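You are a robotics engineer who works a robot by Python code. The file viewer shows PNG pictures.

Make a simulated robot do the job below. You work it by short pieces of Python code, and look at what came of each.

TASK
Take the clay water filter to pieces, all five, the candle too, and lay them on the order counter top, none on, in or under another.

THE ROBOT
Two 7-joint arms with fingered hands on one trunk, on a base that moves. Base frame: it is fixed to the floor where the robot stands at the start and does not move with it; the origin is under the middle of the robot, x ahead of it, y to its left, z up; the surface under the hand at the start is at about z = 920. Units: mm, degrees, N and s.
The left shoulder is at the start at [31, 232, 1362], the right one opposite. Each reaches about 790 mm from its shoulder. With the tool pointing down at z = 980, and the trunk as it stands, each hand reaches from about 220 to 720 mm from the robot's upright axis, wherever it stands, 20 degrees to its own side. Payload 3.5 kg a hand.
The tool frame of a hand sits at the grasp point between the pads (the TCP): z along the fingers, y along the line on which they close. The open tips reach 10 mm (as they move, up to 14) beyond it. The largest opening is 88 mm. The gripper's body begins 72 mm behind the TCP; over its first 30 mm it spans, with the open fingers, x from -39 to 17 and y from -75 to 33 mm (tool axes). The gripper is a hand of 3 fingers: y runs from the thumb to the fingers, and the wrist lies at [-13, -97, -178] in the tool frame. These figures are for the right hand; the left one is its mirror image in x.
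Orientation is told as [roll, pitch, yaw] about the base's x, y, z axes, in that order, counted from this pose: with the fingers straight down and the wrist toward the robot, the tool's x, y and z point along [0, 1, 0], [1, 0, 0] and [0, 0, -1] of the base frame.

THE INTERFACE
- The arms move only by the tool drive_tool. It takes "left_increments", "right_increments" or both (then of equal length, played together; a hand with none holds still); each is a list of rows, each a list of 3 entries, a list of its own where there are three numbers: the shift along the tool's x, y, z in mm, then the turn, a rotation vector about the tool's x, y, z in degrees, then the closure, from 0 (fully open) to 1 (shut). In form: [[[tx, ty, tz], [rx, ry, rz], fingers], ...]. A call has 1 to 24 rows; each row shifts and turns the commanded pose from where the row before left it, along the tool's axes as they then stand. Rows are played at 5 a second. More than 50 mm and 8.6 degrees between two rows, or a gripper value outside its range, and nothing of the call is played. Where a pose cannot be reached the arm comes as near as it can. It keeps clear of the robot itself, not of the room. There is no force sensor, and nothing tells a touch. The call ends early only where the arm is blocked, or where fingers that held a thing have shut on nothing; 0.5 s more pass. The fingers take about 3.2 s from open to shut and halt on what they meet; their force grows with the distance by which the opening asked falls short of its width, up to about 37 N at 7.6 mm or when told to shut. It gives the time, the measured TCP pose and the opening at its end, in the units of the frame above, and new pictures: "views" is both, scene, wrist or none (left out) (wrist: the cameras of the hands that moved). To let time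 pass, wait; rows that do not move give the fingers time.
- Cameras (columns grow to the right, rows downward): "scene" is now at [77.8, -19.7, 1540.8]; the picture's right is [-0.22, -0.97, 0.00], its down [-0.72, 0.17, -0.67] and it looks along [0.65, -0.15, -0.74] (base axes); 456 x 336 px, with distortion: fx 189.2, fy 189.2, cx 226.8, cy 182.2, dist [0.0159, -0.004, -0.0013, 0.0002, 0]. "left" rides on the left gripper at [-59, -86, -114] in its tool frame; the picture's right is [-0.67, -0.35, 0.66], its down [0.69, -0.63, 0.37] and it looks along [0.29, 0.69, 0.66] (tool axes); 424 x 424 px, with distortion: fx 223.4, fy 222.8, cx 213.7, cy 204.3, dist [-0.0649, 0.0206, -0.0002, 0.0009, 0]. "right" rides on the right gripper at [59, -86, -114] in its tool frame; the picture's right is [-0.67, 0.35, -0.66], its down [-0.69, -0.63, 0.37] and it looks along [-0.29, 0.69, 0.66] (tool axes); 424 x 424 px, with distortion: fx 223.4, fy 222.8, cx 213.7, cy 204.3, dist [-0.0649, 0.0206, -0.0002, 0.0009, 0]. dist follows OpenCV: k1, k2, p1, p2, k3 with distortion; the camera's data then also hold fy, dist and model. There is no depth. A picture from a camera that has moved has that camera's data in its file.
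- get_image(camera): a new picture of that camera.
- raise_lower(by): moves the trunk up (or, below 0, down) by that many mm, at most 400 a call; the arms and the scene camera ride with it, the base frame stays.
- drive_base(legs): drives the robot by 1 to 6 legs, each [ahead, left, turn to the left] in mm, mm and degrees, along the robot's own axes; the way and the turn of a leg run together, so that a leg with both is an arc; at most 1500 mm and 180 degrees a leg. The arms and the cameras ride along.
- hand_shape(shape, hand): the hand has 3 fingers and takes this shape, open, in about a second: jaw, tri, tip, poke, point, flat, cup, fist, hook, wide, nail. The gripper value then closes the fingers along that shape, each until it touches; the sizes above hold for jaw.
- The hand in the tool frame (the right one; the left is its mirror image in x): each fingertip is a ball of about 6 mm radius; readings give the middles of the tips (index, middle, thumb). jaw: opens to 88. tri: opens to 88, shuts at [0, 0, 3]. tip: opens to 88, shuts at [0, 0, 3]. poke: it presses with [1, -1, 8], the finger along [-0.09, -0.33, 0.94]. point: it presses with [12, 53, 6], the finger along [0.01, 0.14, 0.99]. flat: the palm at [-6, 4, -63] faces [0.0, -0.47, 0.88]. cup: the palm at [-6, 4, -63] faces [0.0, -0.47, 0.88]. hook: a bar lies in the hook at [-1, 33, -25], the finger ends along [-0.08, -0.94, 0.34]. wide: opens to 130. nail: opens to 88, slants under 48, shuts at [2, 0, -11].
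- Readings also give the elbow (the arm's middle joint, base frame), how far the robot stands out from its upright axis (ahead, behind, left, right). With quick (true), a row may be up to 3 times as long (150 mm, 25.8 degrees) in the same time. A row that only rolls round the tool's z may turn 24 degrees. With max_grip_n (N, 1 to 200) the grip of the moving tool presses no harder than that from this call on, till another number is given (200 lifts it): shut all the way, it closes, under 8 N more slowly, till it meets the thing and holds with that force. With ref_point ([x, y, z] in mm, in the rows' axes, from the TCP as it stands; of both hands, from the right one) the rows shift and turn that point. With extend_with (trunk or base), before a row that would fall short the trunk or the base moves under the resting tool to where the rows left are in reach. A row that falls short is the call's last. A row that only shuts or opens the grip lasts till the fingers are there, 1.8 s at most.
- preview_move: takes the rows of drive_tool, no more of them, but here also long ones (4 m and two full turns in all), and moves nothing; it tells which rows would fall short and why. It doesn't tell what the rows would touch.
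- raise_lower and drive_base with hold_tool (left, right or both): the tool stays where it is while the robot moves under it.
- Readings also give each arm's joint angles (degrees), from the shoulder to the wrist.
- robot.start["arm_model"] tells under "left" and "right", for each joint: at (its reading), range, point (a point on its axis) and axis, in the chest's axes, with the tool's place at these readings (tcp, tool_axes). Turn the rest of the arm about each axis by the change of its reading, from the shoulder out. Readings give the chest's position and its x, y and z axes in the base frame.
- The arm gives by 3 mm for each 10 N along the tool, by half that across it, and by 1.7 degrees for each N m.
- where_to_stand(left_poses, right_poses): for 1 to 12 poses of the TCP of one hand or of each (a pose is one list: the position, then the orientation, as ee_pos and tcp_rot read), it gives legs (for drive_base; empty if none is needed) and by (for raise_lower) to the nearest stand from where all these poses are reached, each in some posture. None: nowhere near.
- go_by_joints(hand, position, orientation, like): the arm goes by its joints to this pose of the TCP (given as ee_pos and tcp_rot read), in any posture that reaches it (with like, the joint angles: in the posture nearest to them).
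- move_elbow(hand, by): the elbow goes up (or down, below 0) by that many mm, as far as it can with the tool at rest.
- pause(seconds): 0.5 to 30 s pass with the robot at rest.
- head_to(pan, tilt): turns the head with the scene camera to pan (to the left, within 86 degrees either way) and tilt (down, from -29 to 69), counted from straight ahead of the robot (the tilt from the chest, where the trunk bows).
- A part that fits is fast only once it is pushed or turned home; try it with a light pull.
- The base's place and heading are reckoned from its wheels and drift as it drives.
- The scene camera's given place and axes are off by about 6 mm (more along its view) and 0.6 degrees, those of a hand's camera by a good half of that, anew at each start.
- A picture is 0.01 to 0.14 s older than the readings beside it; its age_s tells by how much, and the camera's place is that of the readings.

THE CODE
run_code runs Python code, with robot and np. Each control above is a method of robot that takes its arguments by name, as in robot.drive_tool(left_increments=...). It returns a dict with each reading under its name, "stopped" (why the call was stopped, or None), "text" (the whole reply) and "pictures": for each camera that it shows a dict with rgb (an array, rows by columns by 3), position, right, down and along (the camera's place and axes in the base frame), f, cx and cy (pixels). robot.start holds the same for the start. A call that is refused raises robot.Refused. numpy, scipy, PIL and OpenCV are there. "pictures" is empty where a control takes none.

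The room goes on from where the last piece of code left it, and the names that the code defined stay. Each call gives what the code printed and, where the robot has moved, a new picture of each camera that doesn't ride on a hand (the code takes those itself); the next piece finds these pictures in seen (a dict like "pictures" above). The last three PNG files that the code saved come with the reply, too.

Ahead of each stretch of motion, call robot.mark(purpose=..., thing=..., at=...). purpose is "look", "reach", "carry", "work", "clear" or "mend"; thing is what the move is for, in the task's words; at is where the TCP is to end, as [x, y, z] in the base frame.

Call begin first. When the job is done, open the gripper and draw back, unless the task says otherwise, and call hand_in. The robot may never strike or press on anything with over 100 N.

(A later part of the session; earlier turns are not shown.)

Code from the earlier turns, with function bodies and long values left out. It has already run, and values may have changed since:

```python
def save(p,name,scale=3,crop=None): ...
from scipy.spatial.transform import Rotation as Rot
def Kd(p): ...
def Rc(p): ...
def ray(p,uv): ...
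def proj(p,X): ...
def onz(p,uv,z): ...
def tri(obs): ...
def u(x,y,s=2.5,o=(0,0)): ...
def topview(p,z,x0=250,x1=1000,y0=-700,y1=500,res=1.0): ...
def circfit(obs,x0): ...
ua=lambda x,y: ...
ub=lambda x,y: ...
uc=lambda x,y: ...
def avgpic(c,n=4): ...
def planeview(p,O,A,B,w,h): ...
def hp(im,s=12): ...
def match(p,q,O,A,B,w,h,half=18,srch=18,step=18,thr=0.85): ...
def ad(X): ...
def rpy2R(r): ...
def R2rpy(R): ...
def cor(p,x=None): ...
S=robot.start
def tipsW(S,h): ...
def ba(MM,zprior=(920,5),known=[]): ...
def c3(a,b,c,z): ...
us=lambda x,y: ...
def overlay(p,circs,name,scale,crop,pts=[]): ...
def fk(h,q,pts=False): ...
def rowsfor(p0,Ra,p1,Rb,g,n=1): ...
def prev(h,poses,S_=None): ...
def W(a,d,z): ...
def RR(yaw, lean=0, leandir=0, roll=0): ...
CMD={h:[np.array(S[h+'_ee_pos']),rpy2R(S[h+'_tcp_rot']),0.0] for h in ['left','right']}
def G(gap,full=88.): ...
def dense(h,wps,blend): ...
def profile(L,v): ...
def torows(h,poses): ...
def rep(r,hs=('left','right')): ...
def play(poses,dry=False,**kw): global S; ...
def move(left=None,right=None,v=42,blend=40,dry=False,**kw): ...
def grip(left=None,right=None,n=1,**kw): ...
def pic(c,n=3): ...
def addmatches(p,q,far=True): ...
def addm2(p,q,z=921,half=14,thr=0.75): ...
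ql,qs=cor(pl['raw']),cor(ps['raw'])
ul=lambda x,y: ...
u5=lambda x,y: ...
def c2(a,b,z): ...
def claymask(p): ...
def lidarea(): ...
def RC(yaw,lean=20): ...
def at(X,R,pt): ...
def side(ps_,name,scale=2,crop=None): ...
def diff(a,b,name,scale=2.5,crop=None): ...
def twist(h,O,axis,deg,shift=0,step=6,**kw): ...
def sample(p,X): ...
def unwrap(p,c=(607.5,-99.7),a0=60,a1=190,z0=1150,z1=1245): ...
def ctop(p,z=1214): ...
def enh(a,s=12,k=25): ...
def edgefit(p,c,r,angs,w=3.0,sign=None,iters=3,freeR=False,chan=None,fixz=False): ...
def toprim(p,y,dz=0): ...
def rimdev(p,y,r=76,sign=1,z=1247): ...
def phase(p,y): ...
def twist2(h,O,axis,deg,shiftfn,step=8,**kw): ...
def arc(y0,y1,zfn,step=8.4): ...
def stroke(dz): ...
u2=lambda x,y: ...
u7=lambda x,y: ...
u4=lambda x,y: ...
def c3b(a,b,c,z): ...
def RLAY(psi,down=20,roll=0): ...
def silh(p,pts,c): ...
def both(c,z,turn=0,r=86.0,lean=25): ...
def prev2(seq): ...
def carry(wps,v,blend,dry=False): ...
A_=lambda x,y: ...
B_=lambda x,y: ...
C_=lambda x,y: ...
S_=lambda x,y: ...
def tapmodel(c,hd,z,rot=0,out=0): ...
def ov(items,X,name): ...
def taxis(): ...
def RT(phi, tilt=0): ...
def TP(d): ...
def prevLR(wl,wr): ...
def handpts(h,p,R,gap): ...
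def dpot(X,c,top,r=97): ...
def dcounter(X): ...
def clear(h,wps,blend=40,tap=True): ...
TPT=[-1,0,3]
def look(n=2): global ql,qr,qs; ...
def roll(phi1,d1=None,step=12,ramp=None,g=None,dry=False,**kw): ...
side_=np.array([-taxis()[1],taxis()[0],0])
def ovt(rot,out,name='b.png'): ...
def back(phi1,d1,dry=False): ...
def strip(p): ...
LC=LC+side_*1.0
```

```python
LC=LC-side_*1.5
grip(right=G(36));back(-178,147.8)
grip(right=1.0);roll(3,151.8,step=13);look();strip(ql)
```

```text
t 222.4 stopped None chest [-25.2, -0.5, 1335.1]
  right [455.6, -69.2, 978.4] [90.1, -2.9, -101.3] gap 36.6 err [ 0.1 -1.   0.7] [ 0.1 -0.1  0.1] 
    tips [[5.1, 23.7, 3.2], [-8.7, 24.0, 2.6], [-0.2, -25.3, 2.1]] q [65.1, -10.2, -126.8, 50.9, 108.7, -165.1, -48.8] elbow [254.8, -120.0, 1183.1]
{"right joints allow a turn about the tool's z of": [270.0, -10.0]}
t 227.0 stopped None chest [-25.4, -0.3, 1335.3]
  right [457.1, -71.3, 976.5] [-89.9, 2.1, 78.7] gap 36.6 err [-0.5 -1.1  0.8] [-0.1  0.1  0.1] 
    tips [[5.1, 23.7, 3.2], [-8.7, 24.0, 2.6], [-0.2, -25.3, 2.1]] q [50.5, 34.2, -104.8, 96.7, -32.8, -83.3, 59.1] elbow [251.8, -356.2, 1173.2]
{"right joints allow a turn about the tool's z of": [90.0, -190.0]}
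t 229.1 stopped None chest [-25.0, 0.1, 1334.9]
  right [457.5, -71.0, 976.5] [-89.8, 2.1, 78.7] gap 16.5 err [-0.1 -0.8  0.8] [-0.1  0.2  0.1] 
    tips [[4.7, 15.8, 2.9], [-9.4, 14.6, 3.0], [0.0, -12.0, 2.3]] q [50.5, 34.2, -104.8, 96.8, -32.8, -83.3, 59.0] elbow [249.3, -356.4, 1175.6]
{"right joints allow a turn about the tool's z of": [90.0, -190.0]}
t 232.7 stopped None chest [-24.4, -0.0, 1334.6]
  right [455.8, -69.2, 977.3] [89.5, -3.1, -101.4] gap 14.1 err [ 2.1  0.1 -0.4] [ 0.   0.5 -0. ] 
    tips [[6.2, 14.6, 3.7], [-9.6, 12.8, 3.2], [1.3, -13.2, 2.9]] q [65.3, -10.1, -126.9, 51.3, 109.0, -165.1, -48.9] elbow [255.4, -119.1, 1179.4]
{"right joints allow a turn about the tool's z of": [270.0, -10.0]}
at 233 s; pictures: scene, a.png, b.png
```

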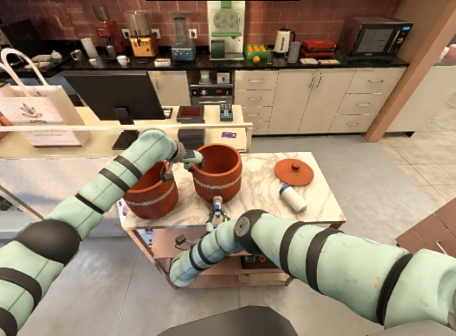

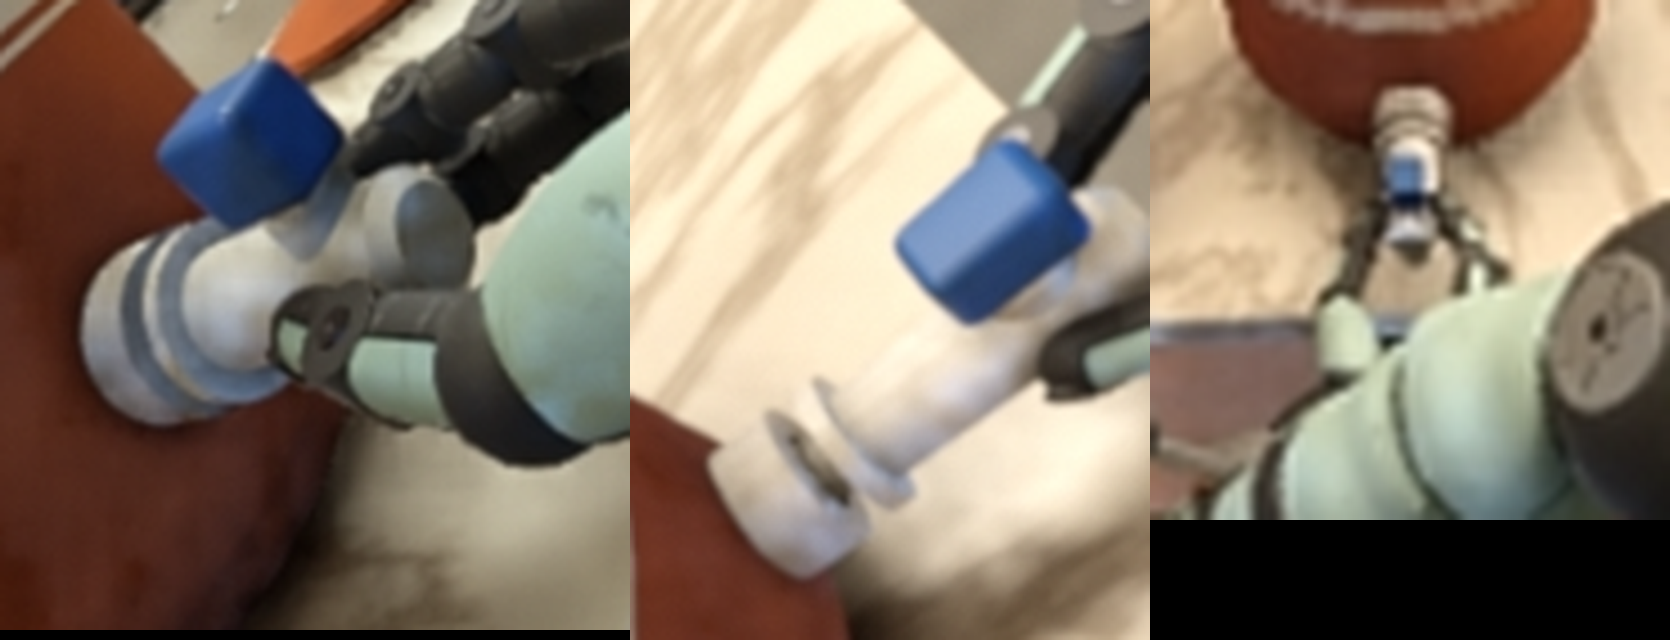

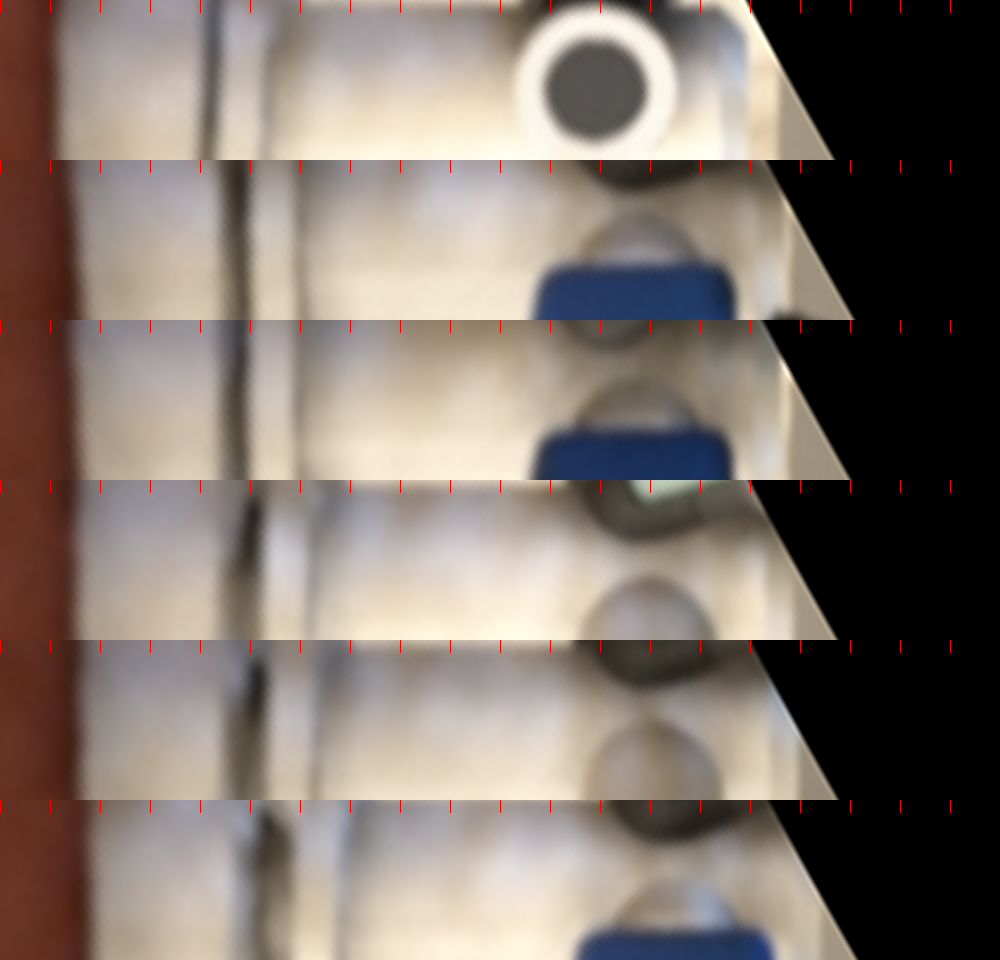

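```python
roll(12,151.9,step=5,dry=True)
roll(12,151.9,step=5);look();strip(ql)
```

```text
2 every row is in reach
right fingertips at the last pose, as now bent (base frame): [[453.0, -83.0, 987.0], [453.0, -85.0, 971.0], [458.0, -58.0, 977.0]]
t 233.7 stopped None chest [-24.2, -0.0, 1334.6]
  right [455.8, -69.3, 977.7] [89.8, -12.3, -101.6] gap 14.0 err [ 2.2 -0.1  0. ] [-0.3  0.3 -0.2] 
    tips [[6.2, 14.6, 3.7], [-9.6, 12.8, 3.2], [0.2, -12.6, 2.0]] q [65.1, -14.0, -135.7, 46.1, 114.3, -165.1, -54.9] elbow [244.2, -104.6, 1175.0]
{"right joints allow a turn about the tool's z of": [280.0, 0.0]}
at 234 s; pictures: scene, a.png, b.png
```

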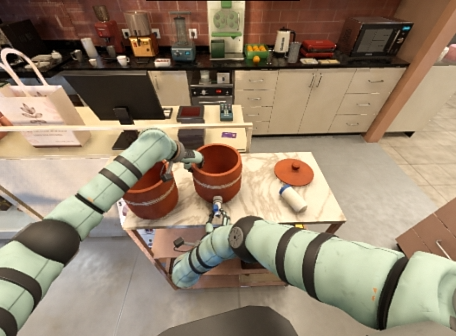

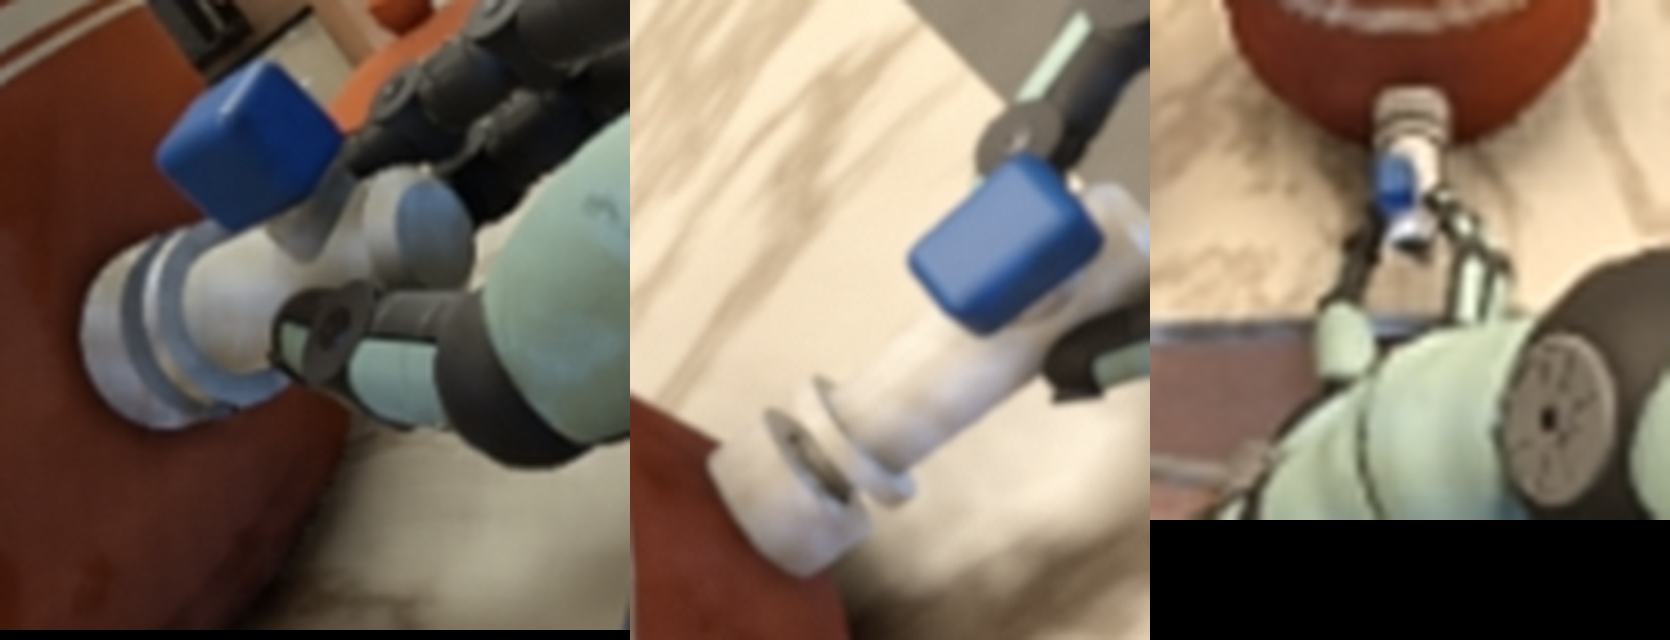

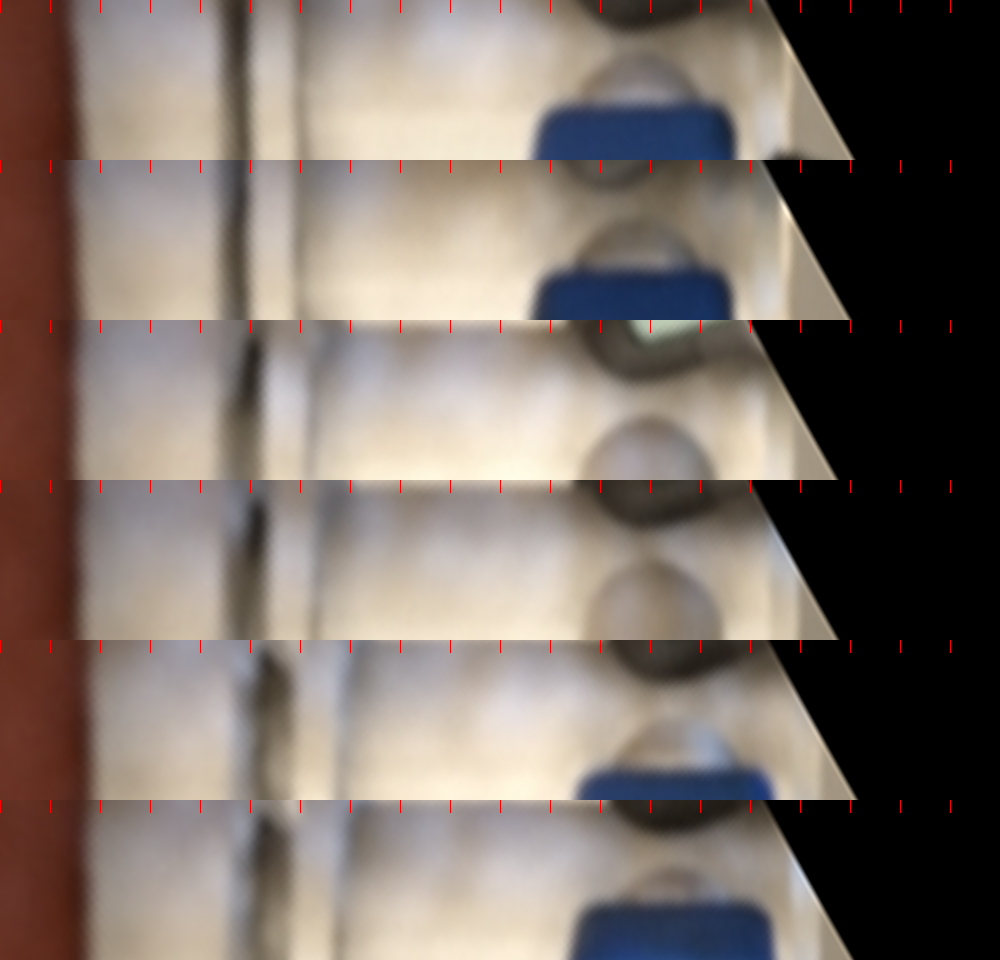

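```python
grip(right=G(36));back(-171,150)
grip(right=1.0);roll(-22,153.5,step=13);look();strip(ql)
```

```text
t 235.9 stopped None chest [-25.5, -0.3, 1337.2]
  right [453.2, -70.9, 978.8] [90.3, -11.9, -101.4] gap 36.4 err [-0.4 -1.7  1.1] [ 0.  -0.3  0.1] 
    tips [[4.3, 24.0, 3.2], [-9.8, 23.9, 3.3], [-0.4, -24.7, 2.1]] q [65.4, -14.1, -136.5, 46.5, 115.4, -165.1, -53.8] elbow [244.3, -105.9, 1177.2]
{"right joints allow a turn about the tool's z of": [280.0, 0.0]}
t 240.6 stopped None chest [-26.1, -1.1, 1334.7]
  right [453.9, -71.3, 977.0] [-90.1, 9.2, 78.6] gap 36.4 err [-1.5 -1.4  1.3] [-0.2 -0.1  0. ] 
    tips [[4.3, 24.0, 3.2], [-9.8, 23.9, 3.3], [-0.4, -24.7, 2.1]] q [53.0, 34.5, -106.4, 99.4, -26.6, -83.4, 51.3] elbow [258.4, -351.5, 1184.9]
{"right joints allow a turn about the tool's z of": [100.0, -180.0]}
t 242.6 stopped None chest [-26.0, -1.1, 1334.8]
  right [454.0, -71.3, 977.1] [-90.1, 9.2, 78.6] gap 17.6 err [-1.4 -1.4  1.4] [-0.2 -0.1  0. ] 
    tips [[5.1, 15.7, 3.0], [-10.1, 12.9, 3.0], [-0.4, -12.0, 2.9]] q [53.1, 34.5, -106.4, 99.4, -26.5, -83.3, 51.2] elbow [258.4, -351.5, 1184.9]
{"right joints allow a turn about the tool's z of": [100.0, -180.0]}
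t 245.8 stopped None chest [-24.5, 0.3, 1336.4]
  right [455.0, -69.3, 978.2] [89.8, 21.8, -101.5] gap 17.1 err [3.1 0.1 0.6] [-0.2  0.2 -0. ] 
    tips [[4.2, 15.9, 3.2], [-10.1, 13.2, 3.3], [0.3, -13.1, 2.0]] q [68.1, -2.2, -116.2, 65.8, 95.6, -151.6, -40.9] elbow [278.2, -151.5, 1201.7]
{"right joints allow a turn about the tool's z of": [250.0, -30.0]}
at 246 s; pictures: scene, a.png, b.png
```

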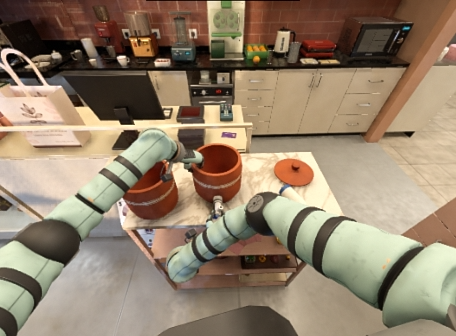

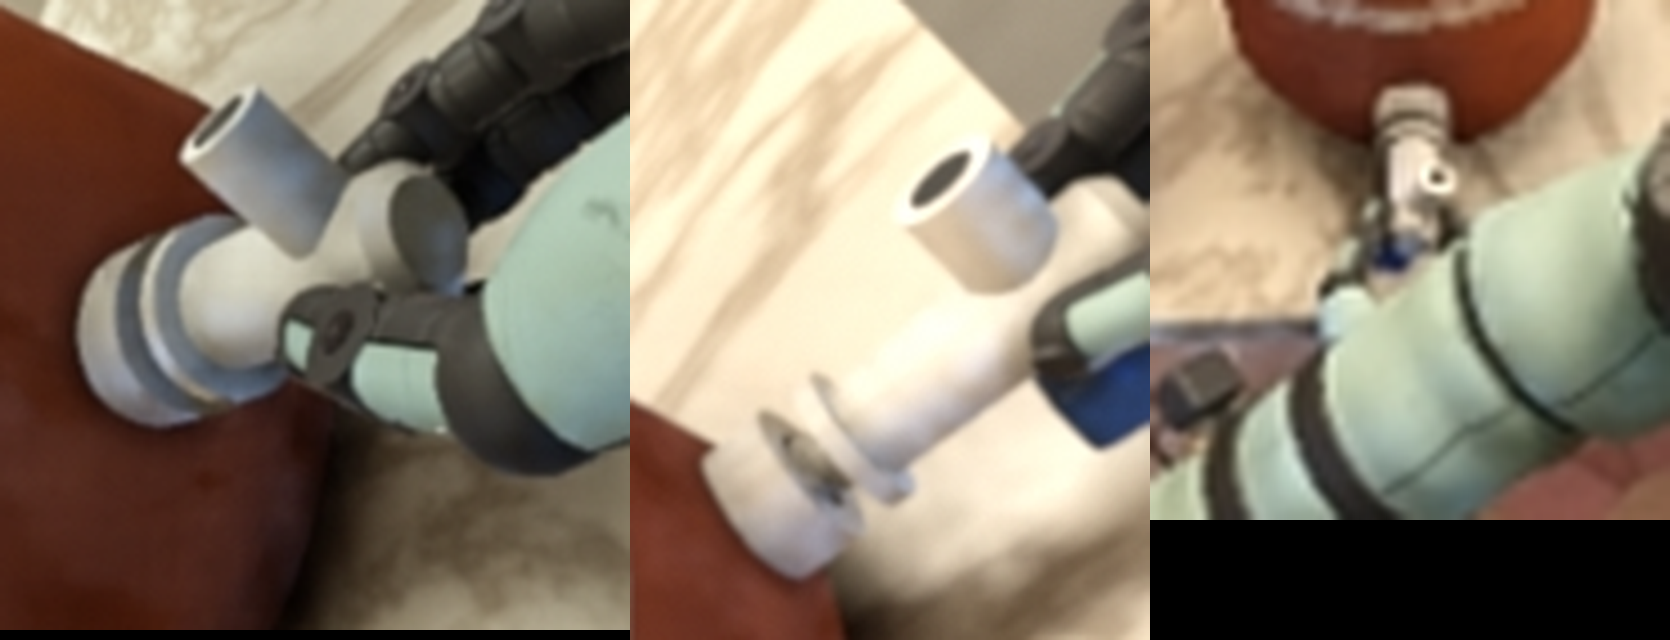

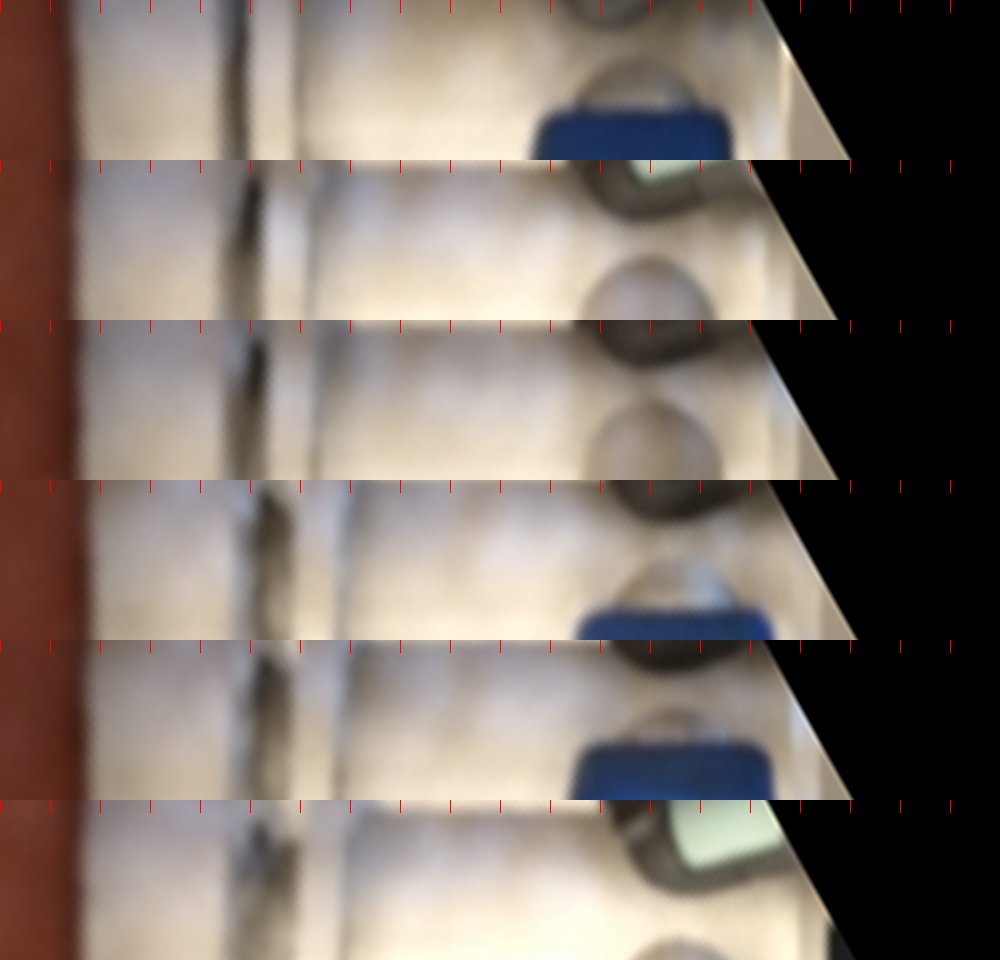

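```python
grip(right=G(36));back(-203,149.5)
grip(right=1.0);roll(-85,152.8,step=13);look();strip(ql)
```

```text
t 247.7 stopped None chest [-26.0, -0.8, 1336.2]
  right [450.4, -70.1, 980.0] [90.3, 22.0, -101.3] gap 37.7 err [-1.5 -0.7  2.4] [-0.1 -0.3 -0. ] 
    tips [[5.7, 23.7, 2.5], [-8.7, 24.2, 3.8], [0.3, -25.1, 2.5]] q [68.2, -2.1, -116.4, 66.4, 96.5, -152.3, -39.4] elbow [279.2, -151.3, 1202.1]
{"right joints allow a turn about the tool's z of": [250.0, -30.0]}
t 252.2 stopped None chest [-25.4, -1.9, 1335.4]
  right [455.5, -71.4, 977.2] [-90.2, -22.9, 78.5] gap 37.7 err [-0.5 -1.9  1.4] [-0.1 -0.2 -0.2] 
    tips [[5.7, 23.7, 2.5], [-8.7, 24.2, 3.8], [0.3, -25.1, 2.5]] q [42.8, 30.1, -100.3, 86.2, -46.9, -92.3, 88.9] elbow [224.8, -343.3, 1137.2]
{"right joints allow a turn about the tool's z of": [70.0, -220.0]}
t 255.5 stopped None chest [-25.0, -0.5, 1335.5]
  right [455.7, -71.1, 977.6] [-90.1, -23.2, 78.6] gap 16.1 err [-0.3 -1.6  1.8] [ 0.2 -0.1 -0. ] 
    tips [[4.2, 15.6, 2.6], [-9.2, 13.0, 2.5], [1.0, -11.8, 2.2]] q [42.7, 30.2, -100.1, 86.3, -47.1, -92.4, 89.2] elbow [224.2, -345.6, 1139.8]
{"right joints allow a turn about the tool's z of": [70.0, -210.0]}
t 258.0 stopped None chest [-24.8, -0.1, 1335.2]
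  right [454.6, -72.2, 978.2] [91.4, 85.2, -99.8] gap 16.2 err [ 2.1 -2.   1.4] [ 0.2 -0.2  0.2] 
    tips [[4.2, 15.6, 2.6], [-9.2, 13.0, 2.5], [-1.2, -12.6, 2.0]] q [73.7, 17.8, -111.8, 97.5, 55.7, -108.7, -15.8] elbow [316.6, -241.6, 1251.3]
{"right joints allow a turn about the tool's z of": [190.0, -100.0]}
at 258 s; pictures: scene, a.png, b.png
```

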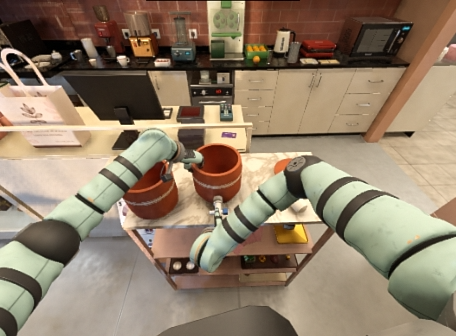

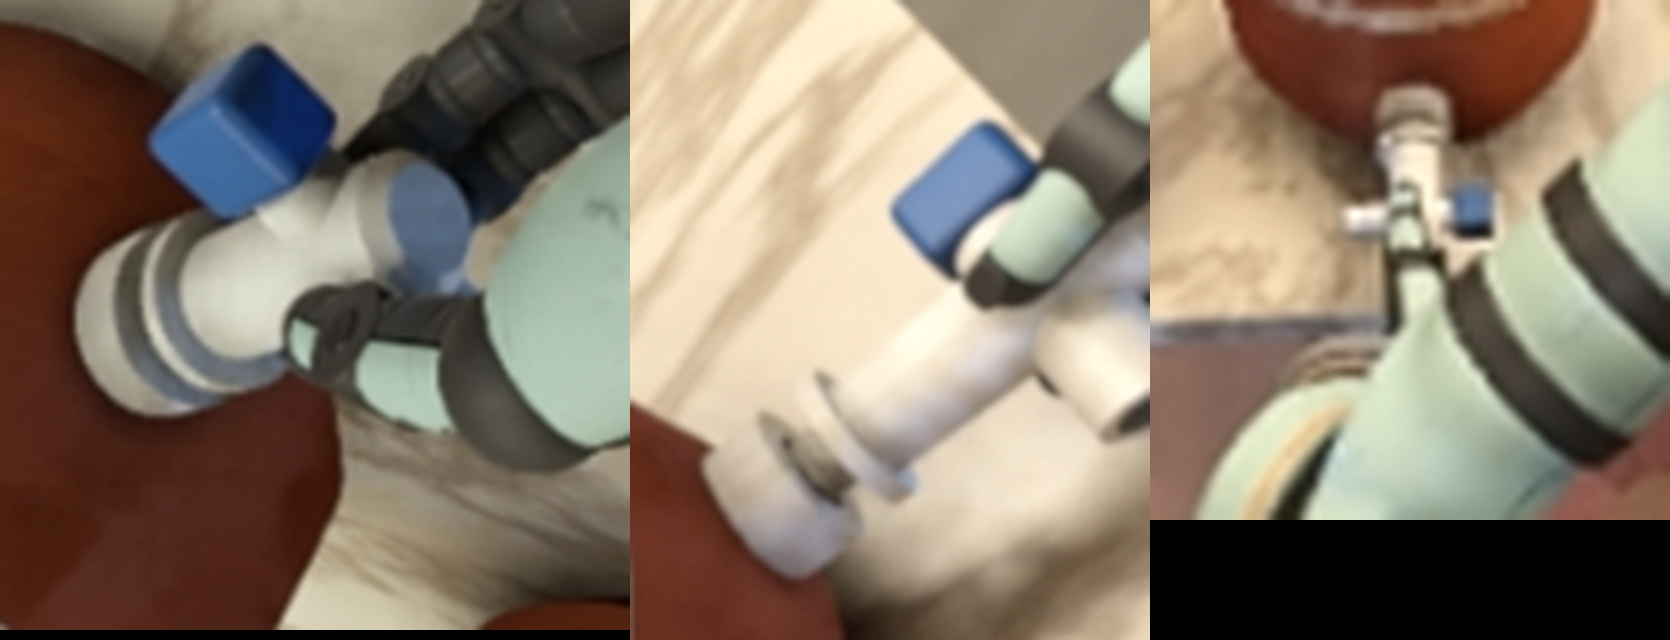

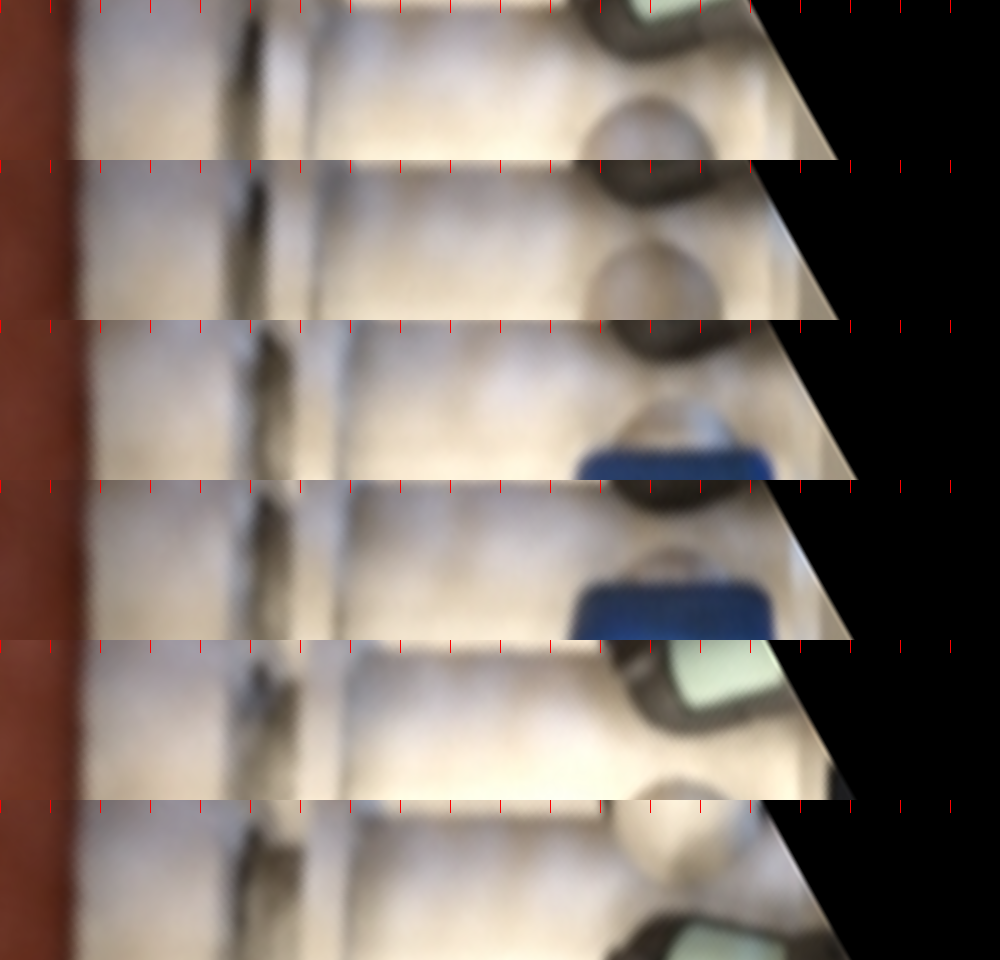

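```python
roll(8,154.0,step=12);look();strip(ql)
```

```text
t 260.2 stopped None chest [-23.9, 1.4, 1333.9]
  right [451.4, -70.1, 978.8] [89.9, -7.9, -101.4] gap 16.2 err [-0.1 -1.3  1.1] [ 0.1  0.1 -0. ] 
    tips [[4.9, 14.8, 2.2], [-9.6, 12.8, 3.4], [-0.2, -13.2, 1.8]] q [67.1, -12.9, -134.4, 50.2, 115.7, -164.3, -50.2] elbow [248.6, -109.3, 1184.2]
{"right joints allow a turn about the tool's z of": [280.0, 0.0]}
at 260 s; pictures: scene, a.png, b.png
```

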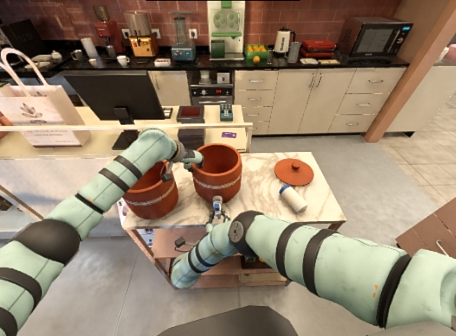

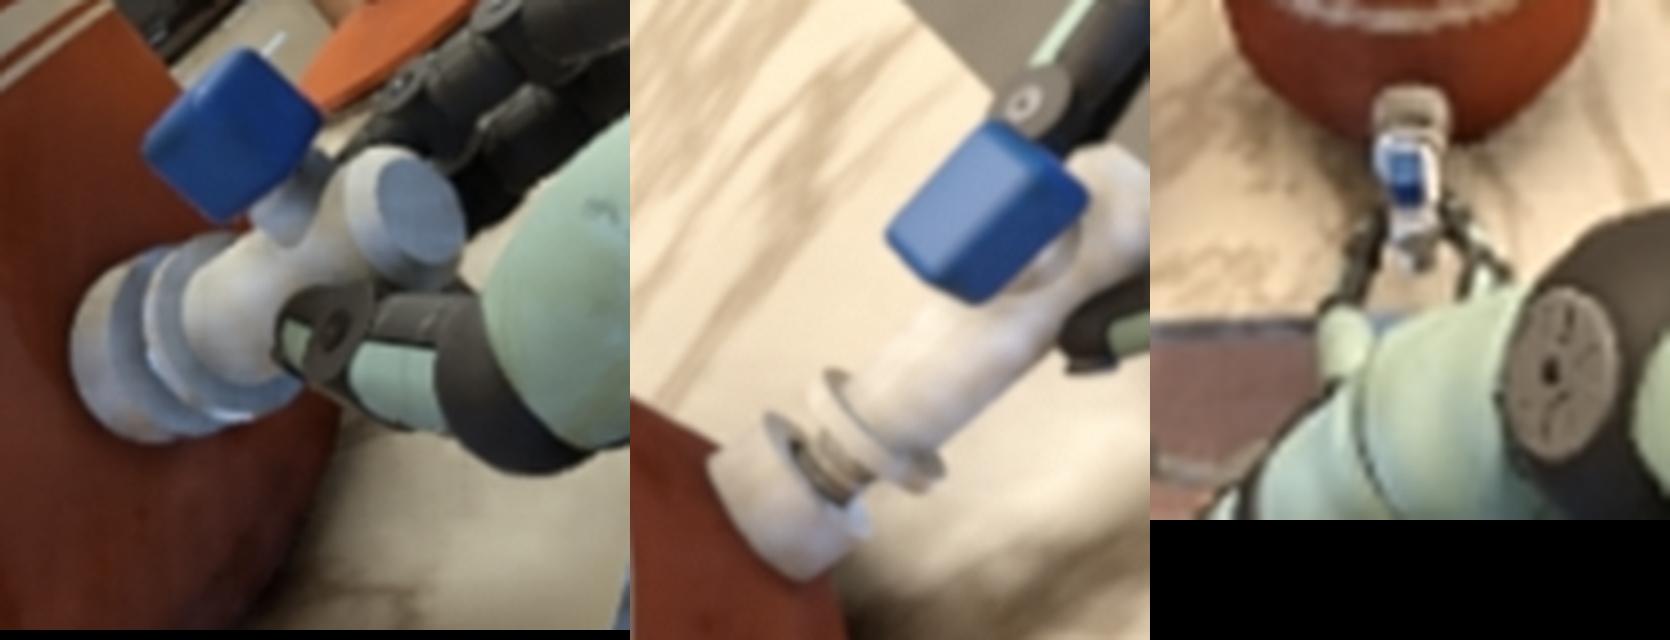

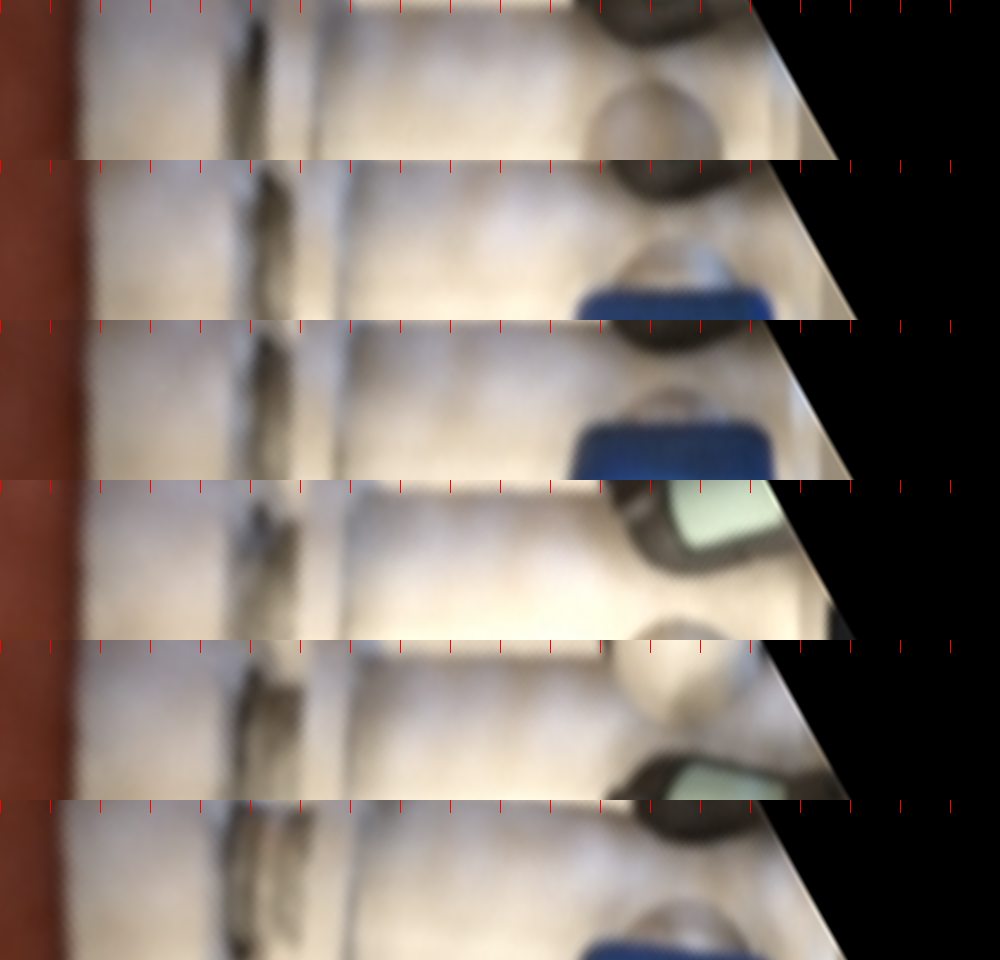

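```python
XT=W(-150,-112,0)
robot.mark(purpose='carry',thing='tap of the clay water filter',at=[float(XT[0]),float(XT[1]),956])
move(right=[(at(TP(167),RT(0),TPT),RT(0))],v=12)
look()
```

```text
t 261.5 stopped None chest [-25.6, 0.5, 1333.5]
  right [438.5, -67.7, 979.8] [90.0, 0.0, -101.1] gap 16.6 err [-0.3 -1.3  2.1] [-0.   0.   0.3] 
    tips [[4.9, 15.8, 2.8], [-9.6, 12.8, 3.4], [1.5, -11.1, 1.1]] q [70.0, -11.6, -132.0, 57.3, 119.4, -164.0, -40.4] elbow [258.5, -112.2, 1194.8]
{"right joints allow a turn about the tool's z of": [270.0, 0.0]}
at 262 s; pictures: scene, a.png
```

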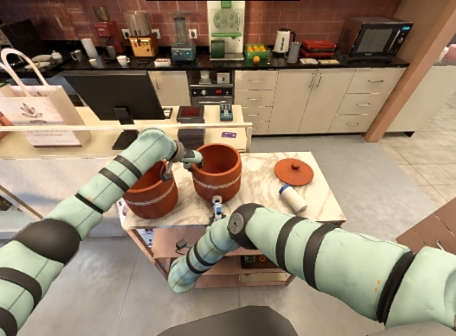

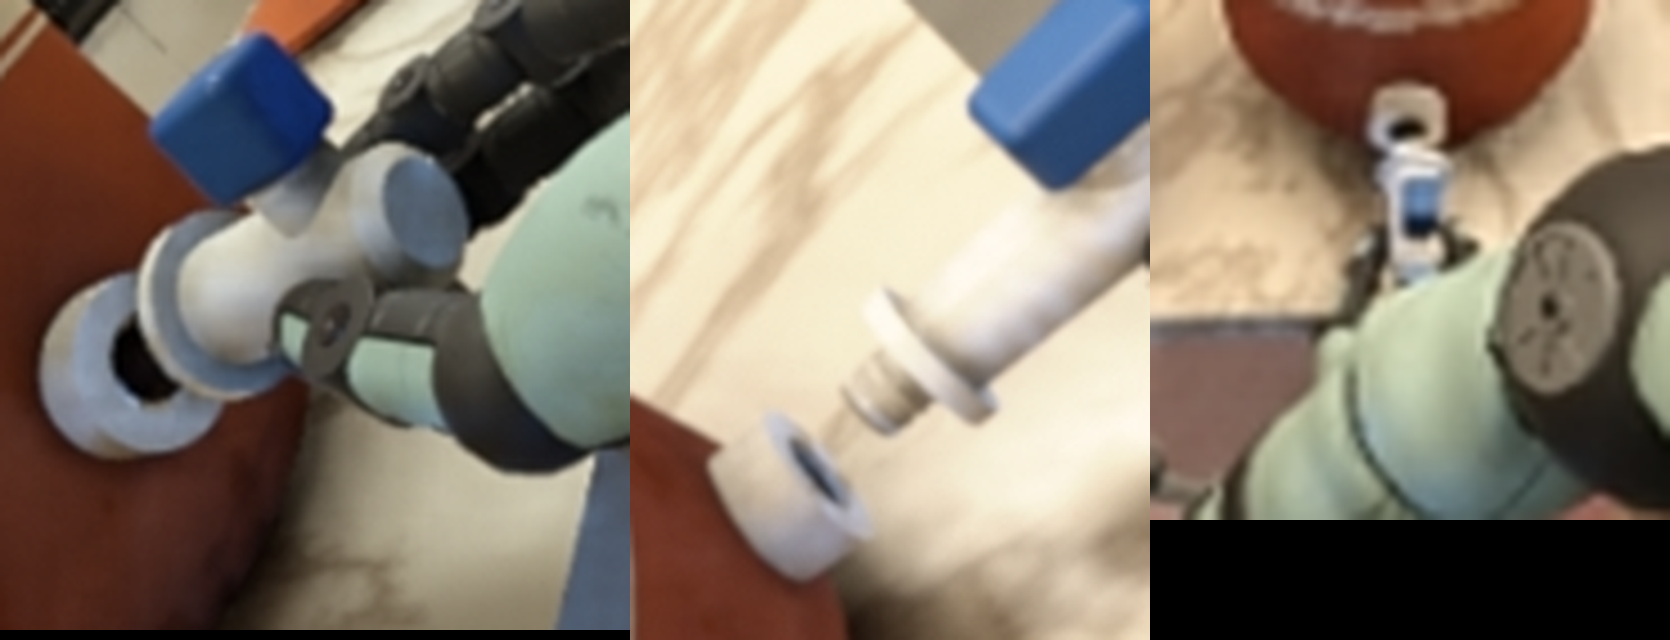

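```python
CMD['right'][0]=CMD['right'][0]+[-0.5,-1.4,1.6]
RP=Rot.from_rotvec(side_*np.radians(34)).as_matrix()@RT(-84);print(RP)
RM=Rot.from_rotvec(side_*np.radians(12)).as_matrix()@RT(-40)
wp=[(at(W(-75,-160,1000),RM,TPT),RM),(at(XT+[0,0,995],RP,TPT),RP),(at(XT+[0,0,967],RP,TPT),RP)]
clear('right',wp,25,tap=False);move(right=wp,dry=True,blend=25)
move(right=wp,v=40,blend=25)
qr=pic('right');ql=pic('left');save(qr,'a.png',2.5);save(ql,'b.png',6,(230,0,380,120))
```

```text
[[-0.1 -0.6  0.8]
 [-1.   0.  -0.2]
 [ 0.1 -0.8 -0.6]]
right 536 {'up': (146, 6, 0.0), 'low': (60, 2, 0.22), 'cnt': (11, 4, 1.0)}
15 every row is in reach
right fingertips at the last pose, as now bent (base frame): [[459.0, -232.0, 954.0], [463.0, -217.0, 956.0], [474.0, -228.0, 977.0]]
t 265.1 stopped None chest [-25.1, 0.0, 1335.9]
  right [465.7, -227.0, 968.5] [8.2, 55.6, 178.8] gap 15.2 err [-1.3 -0.5 -0.3] [ 0.3 -0.1  0.1] 
    tips [[4.9, 15.8, 2.8], [-9.0, 13.3, 3.8], [0.4, -12.6, 1.7]] q [61.3, 52.8, -87.1, 105.4, 71.5, -80.9, -72.1] elbow [259.1, -420.0, 1270.8]
{"right joints allow a turn about the tool's z of": [170.0, -190.0]}
at 265 s; pictures: scene, a.png, b.png
```

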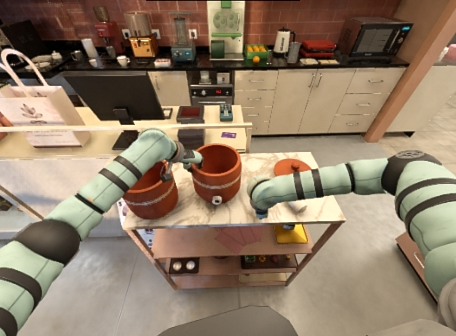

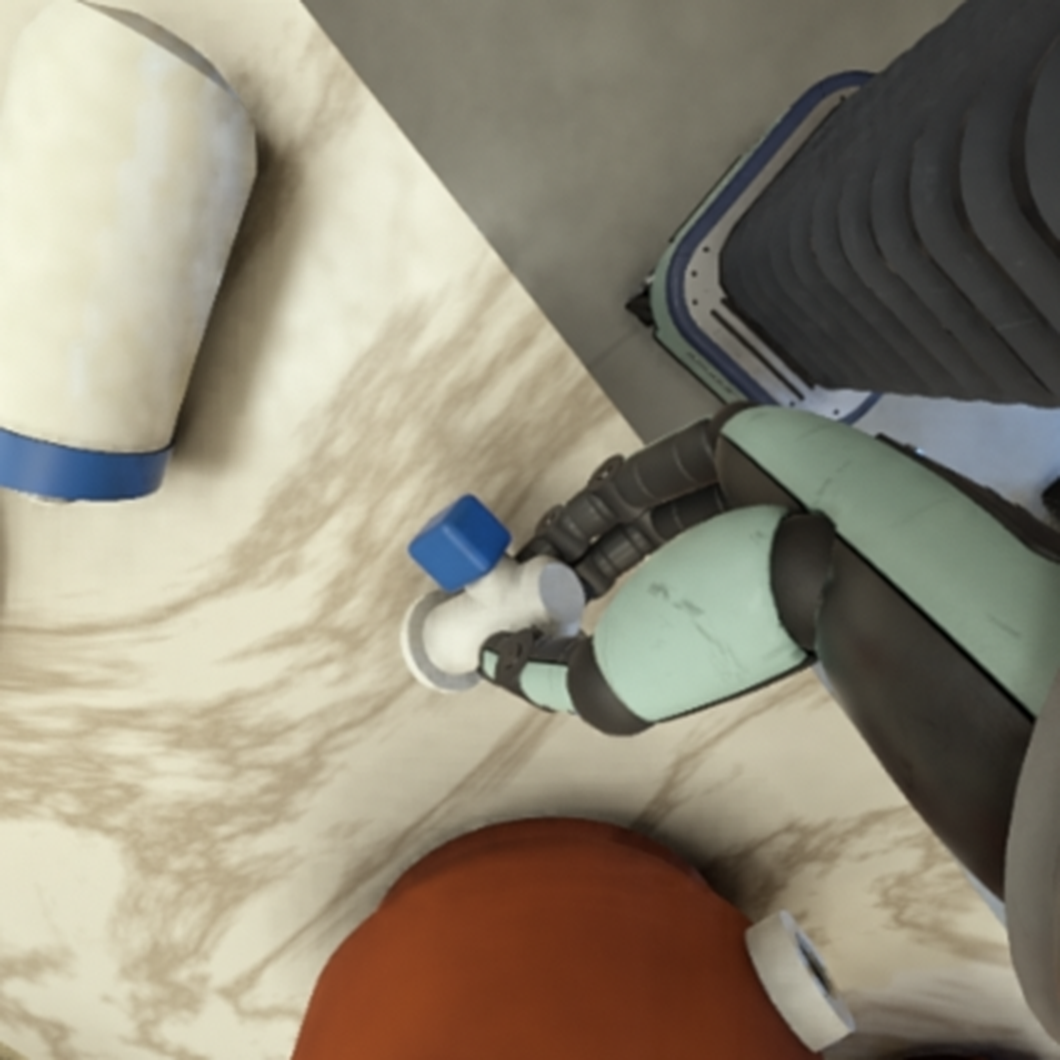

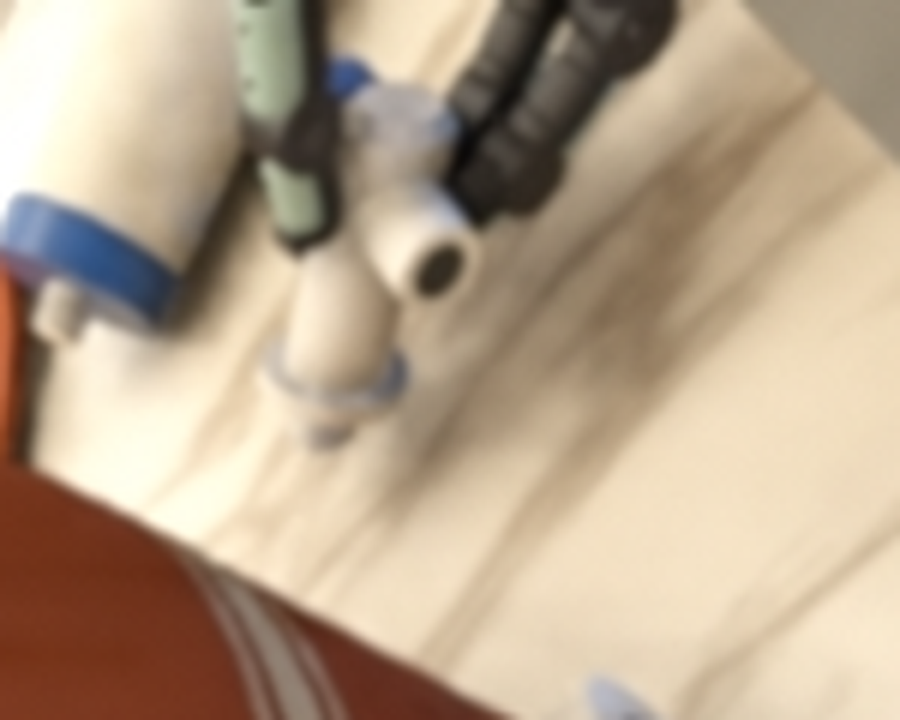

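```python
F,e=tri([(qr,u(449,640)),(ql,u(337,378,6,(230,0)))]);E,e2=tri([(qr,u(560,591)),(ql,u(405,112,6,(230,0)))]);print(F,e,E,e2)
ax=(F-E)/np.linalg.norm(F-E);pit=np.degrees(np.arcsin(-ax[2]));low=min(F[2]-16.3*np.cos(np.radians(pit)),F[2]+14*ax[2]-8*np.cos(np.radians(pit)));print(pit,low)
dz=float(np.clip(low-921+0.5,9,17));print(dz)
move(right=[(CMD['right'][0]-[0,0,dz],None)],v=5)
qr2=pic('right');ql2=pic('left');side([qr,qr2],'a.png',5,(140,180,270,300));save(ql2,'b.png',6,(230,0,380,120))
```

```text
[ 494.2 -233.6  947.8] [0.1, 0.1] [ 452.4 -226.   974.4] [0.5, 0.5]
32.08650460372954 933.6090250808772
13.109025080877245
t 266.2 stopped None chest [-25.4, 0.1, 1336.0]
  right [465.0, -227.9, 956.5] [8.3, 55.6, 178.9] gap 15.2 err [-2.  -1.4  0.8] [ 0.3 -0.1  0.1] 
    tips [[4.9, 15.8, 2.8], [-9.2, 13.2, 3.6], [0.4, -12.6, 1.7]] q [60.1, 51.7, -87.5, 103.8, 69.7, -79.7, -72.4] elbow [258.6, -416.9, 1264.2]
{"right joints allow a turn about the tool's z of": [180.0, -200.0]}
at 266 s; pictures: scene, a.png, b.png
```

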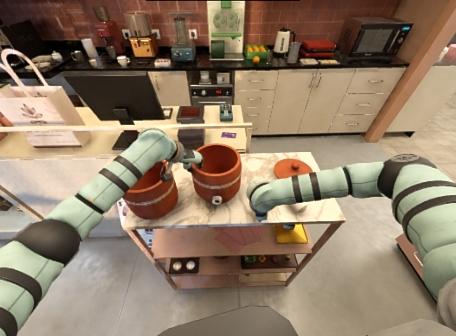

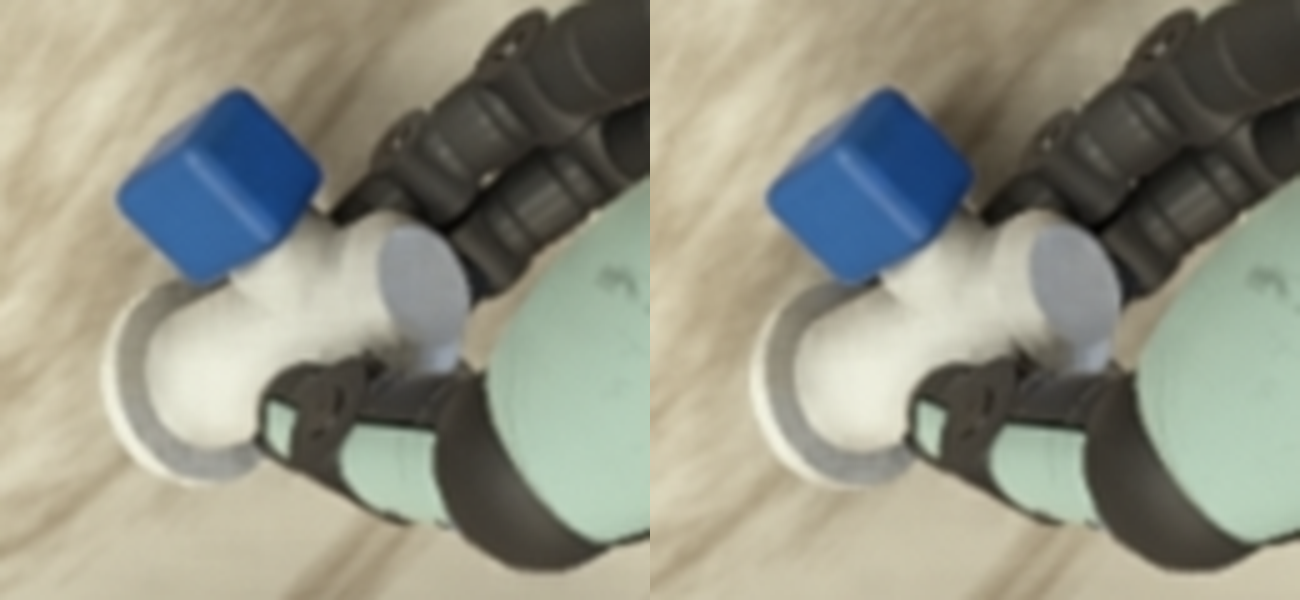

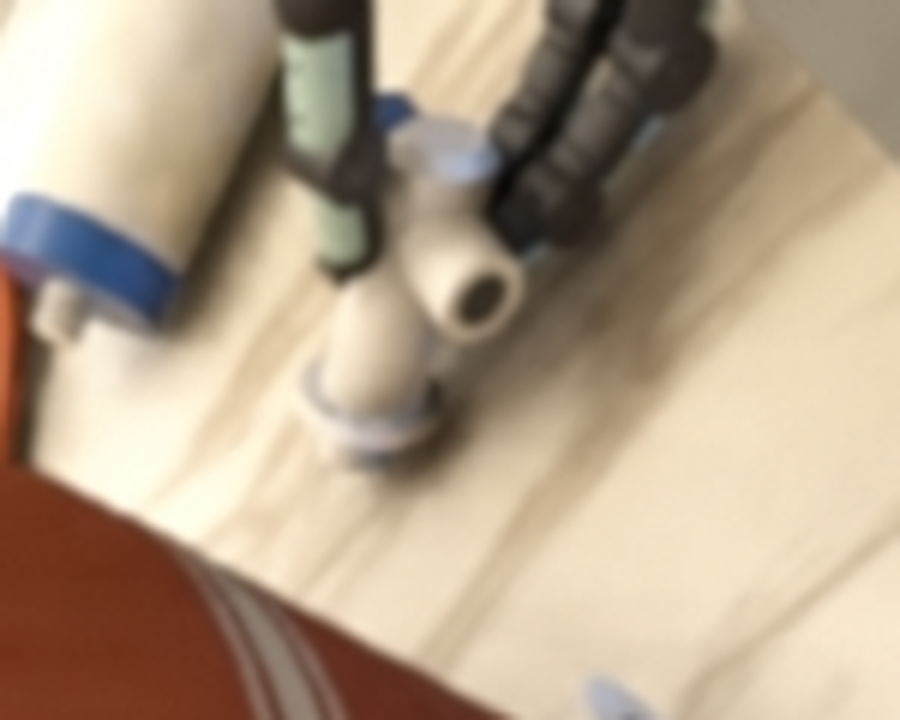

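```python
play({'right':[(CMD['right'][0],CMD['right'][1],G(g)) for g in (12,18,24,30,36,40)]})
qr3=pic('right');ql3=pic('left');side([qr2,qr3],'a.png',5,(140,180,270,300));save(ql3,'b.png',6,(230,0,380,120))
print(tipsW(S,'right'))
```

```text
t 268.7 stopped None chest [-25.1, 0.0, 1335.9]
  right [466.0, -227.5, 954.5] [8.3, 55.6, 178.9] gap 41.0 err [-1.  -1.  -1.2] [ 0.3 -0.1  0.1] 
    tips [[4.8, 29.9, 3.3], [-9.9, 26.3, 2.5], [-0.1, -26.2, 2.9]] q [60.1, 51.7, -87.5, 103.7, 69.7, -79.7, -72.5] elbow [258.6, -416.9, 1264.2]
{"right joints allow a turn about the tool's z of": [180.0, -200.0]}
[[ 451.1 -232.4  928.4]
 [ 454.5 -217.8  930.6]
 [ 483.2 -228.1  974.5]]
at 269 s; pictures: scene, a.png, b.png
```

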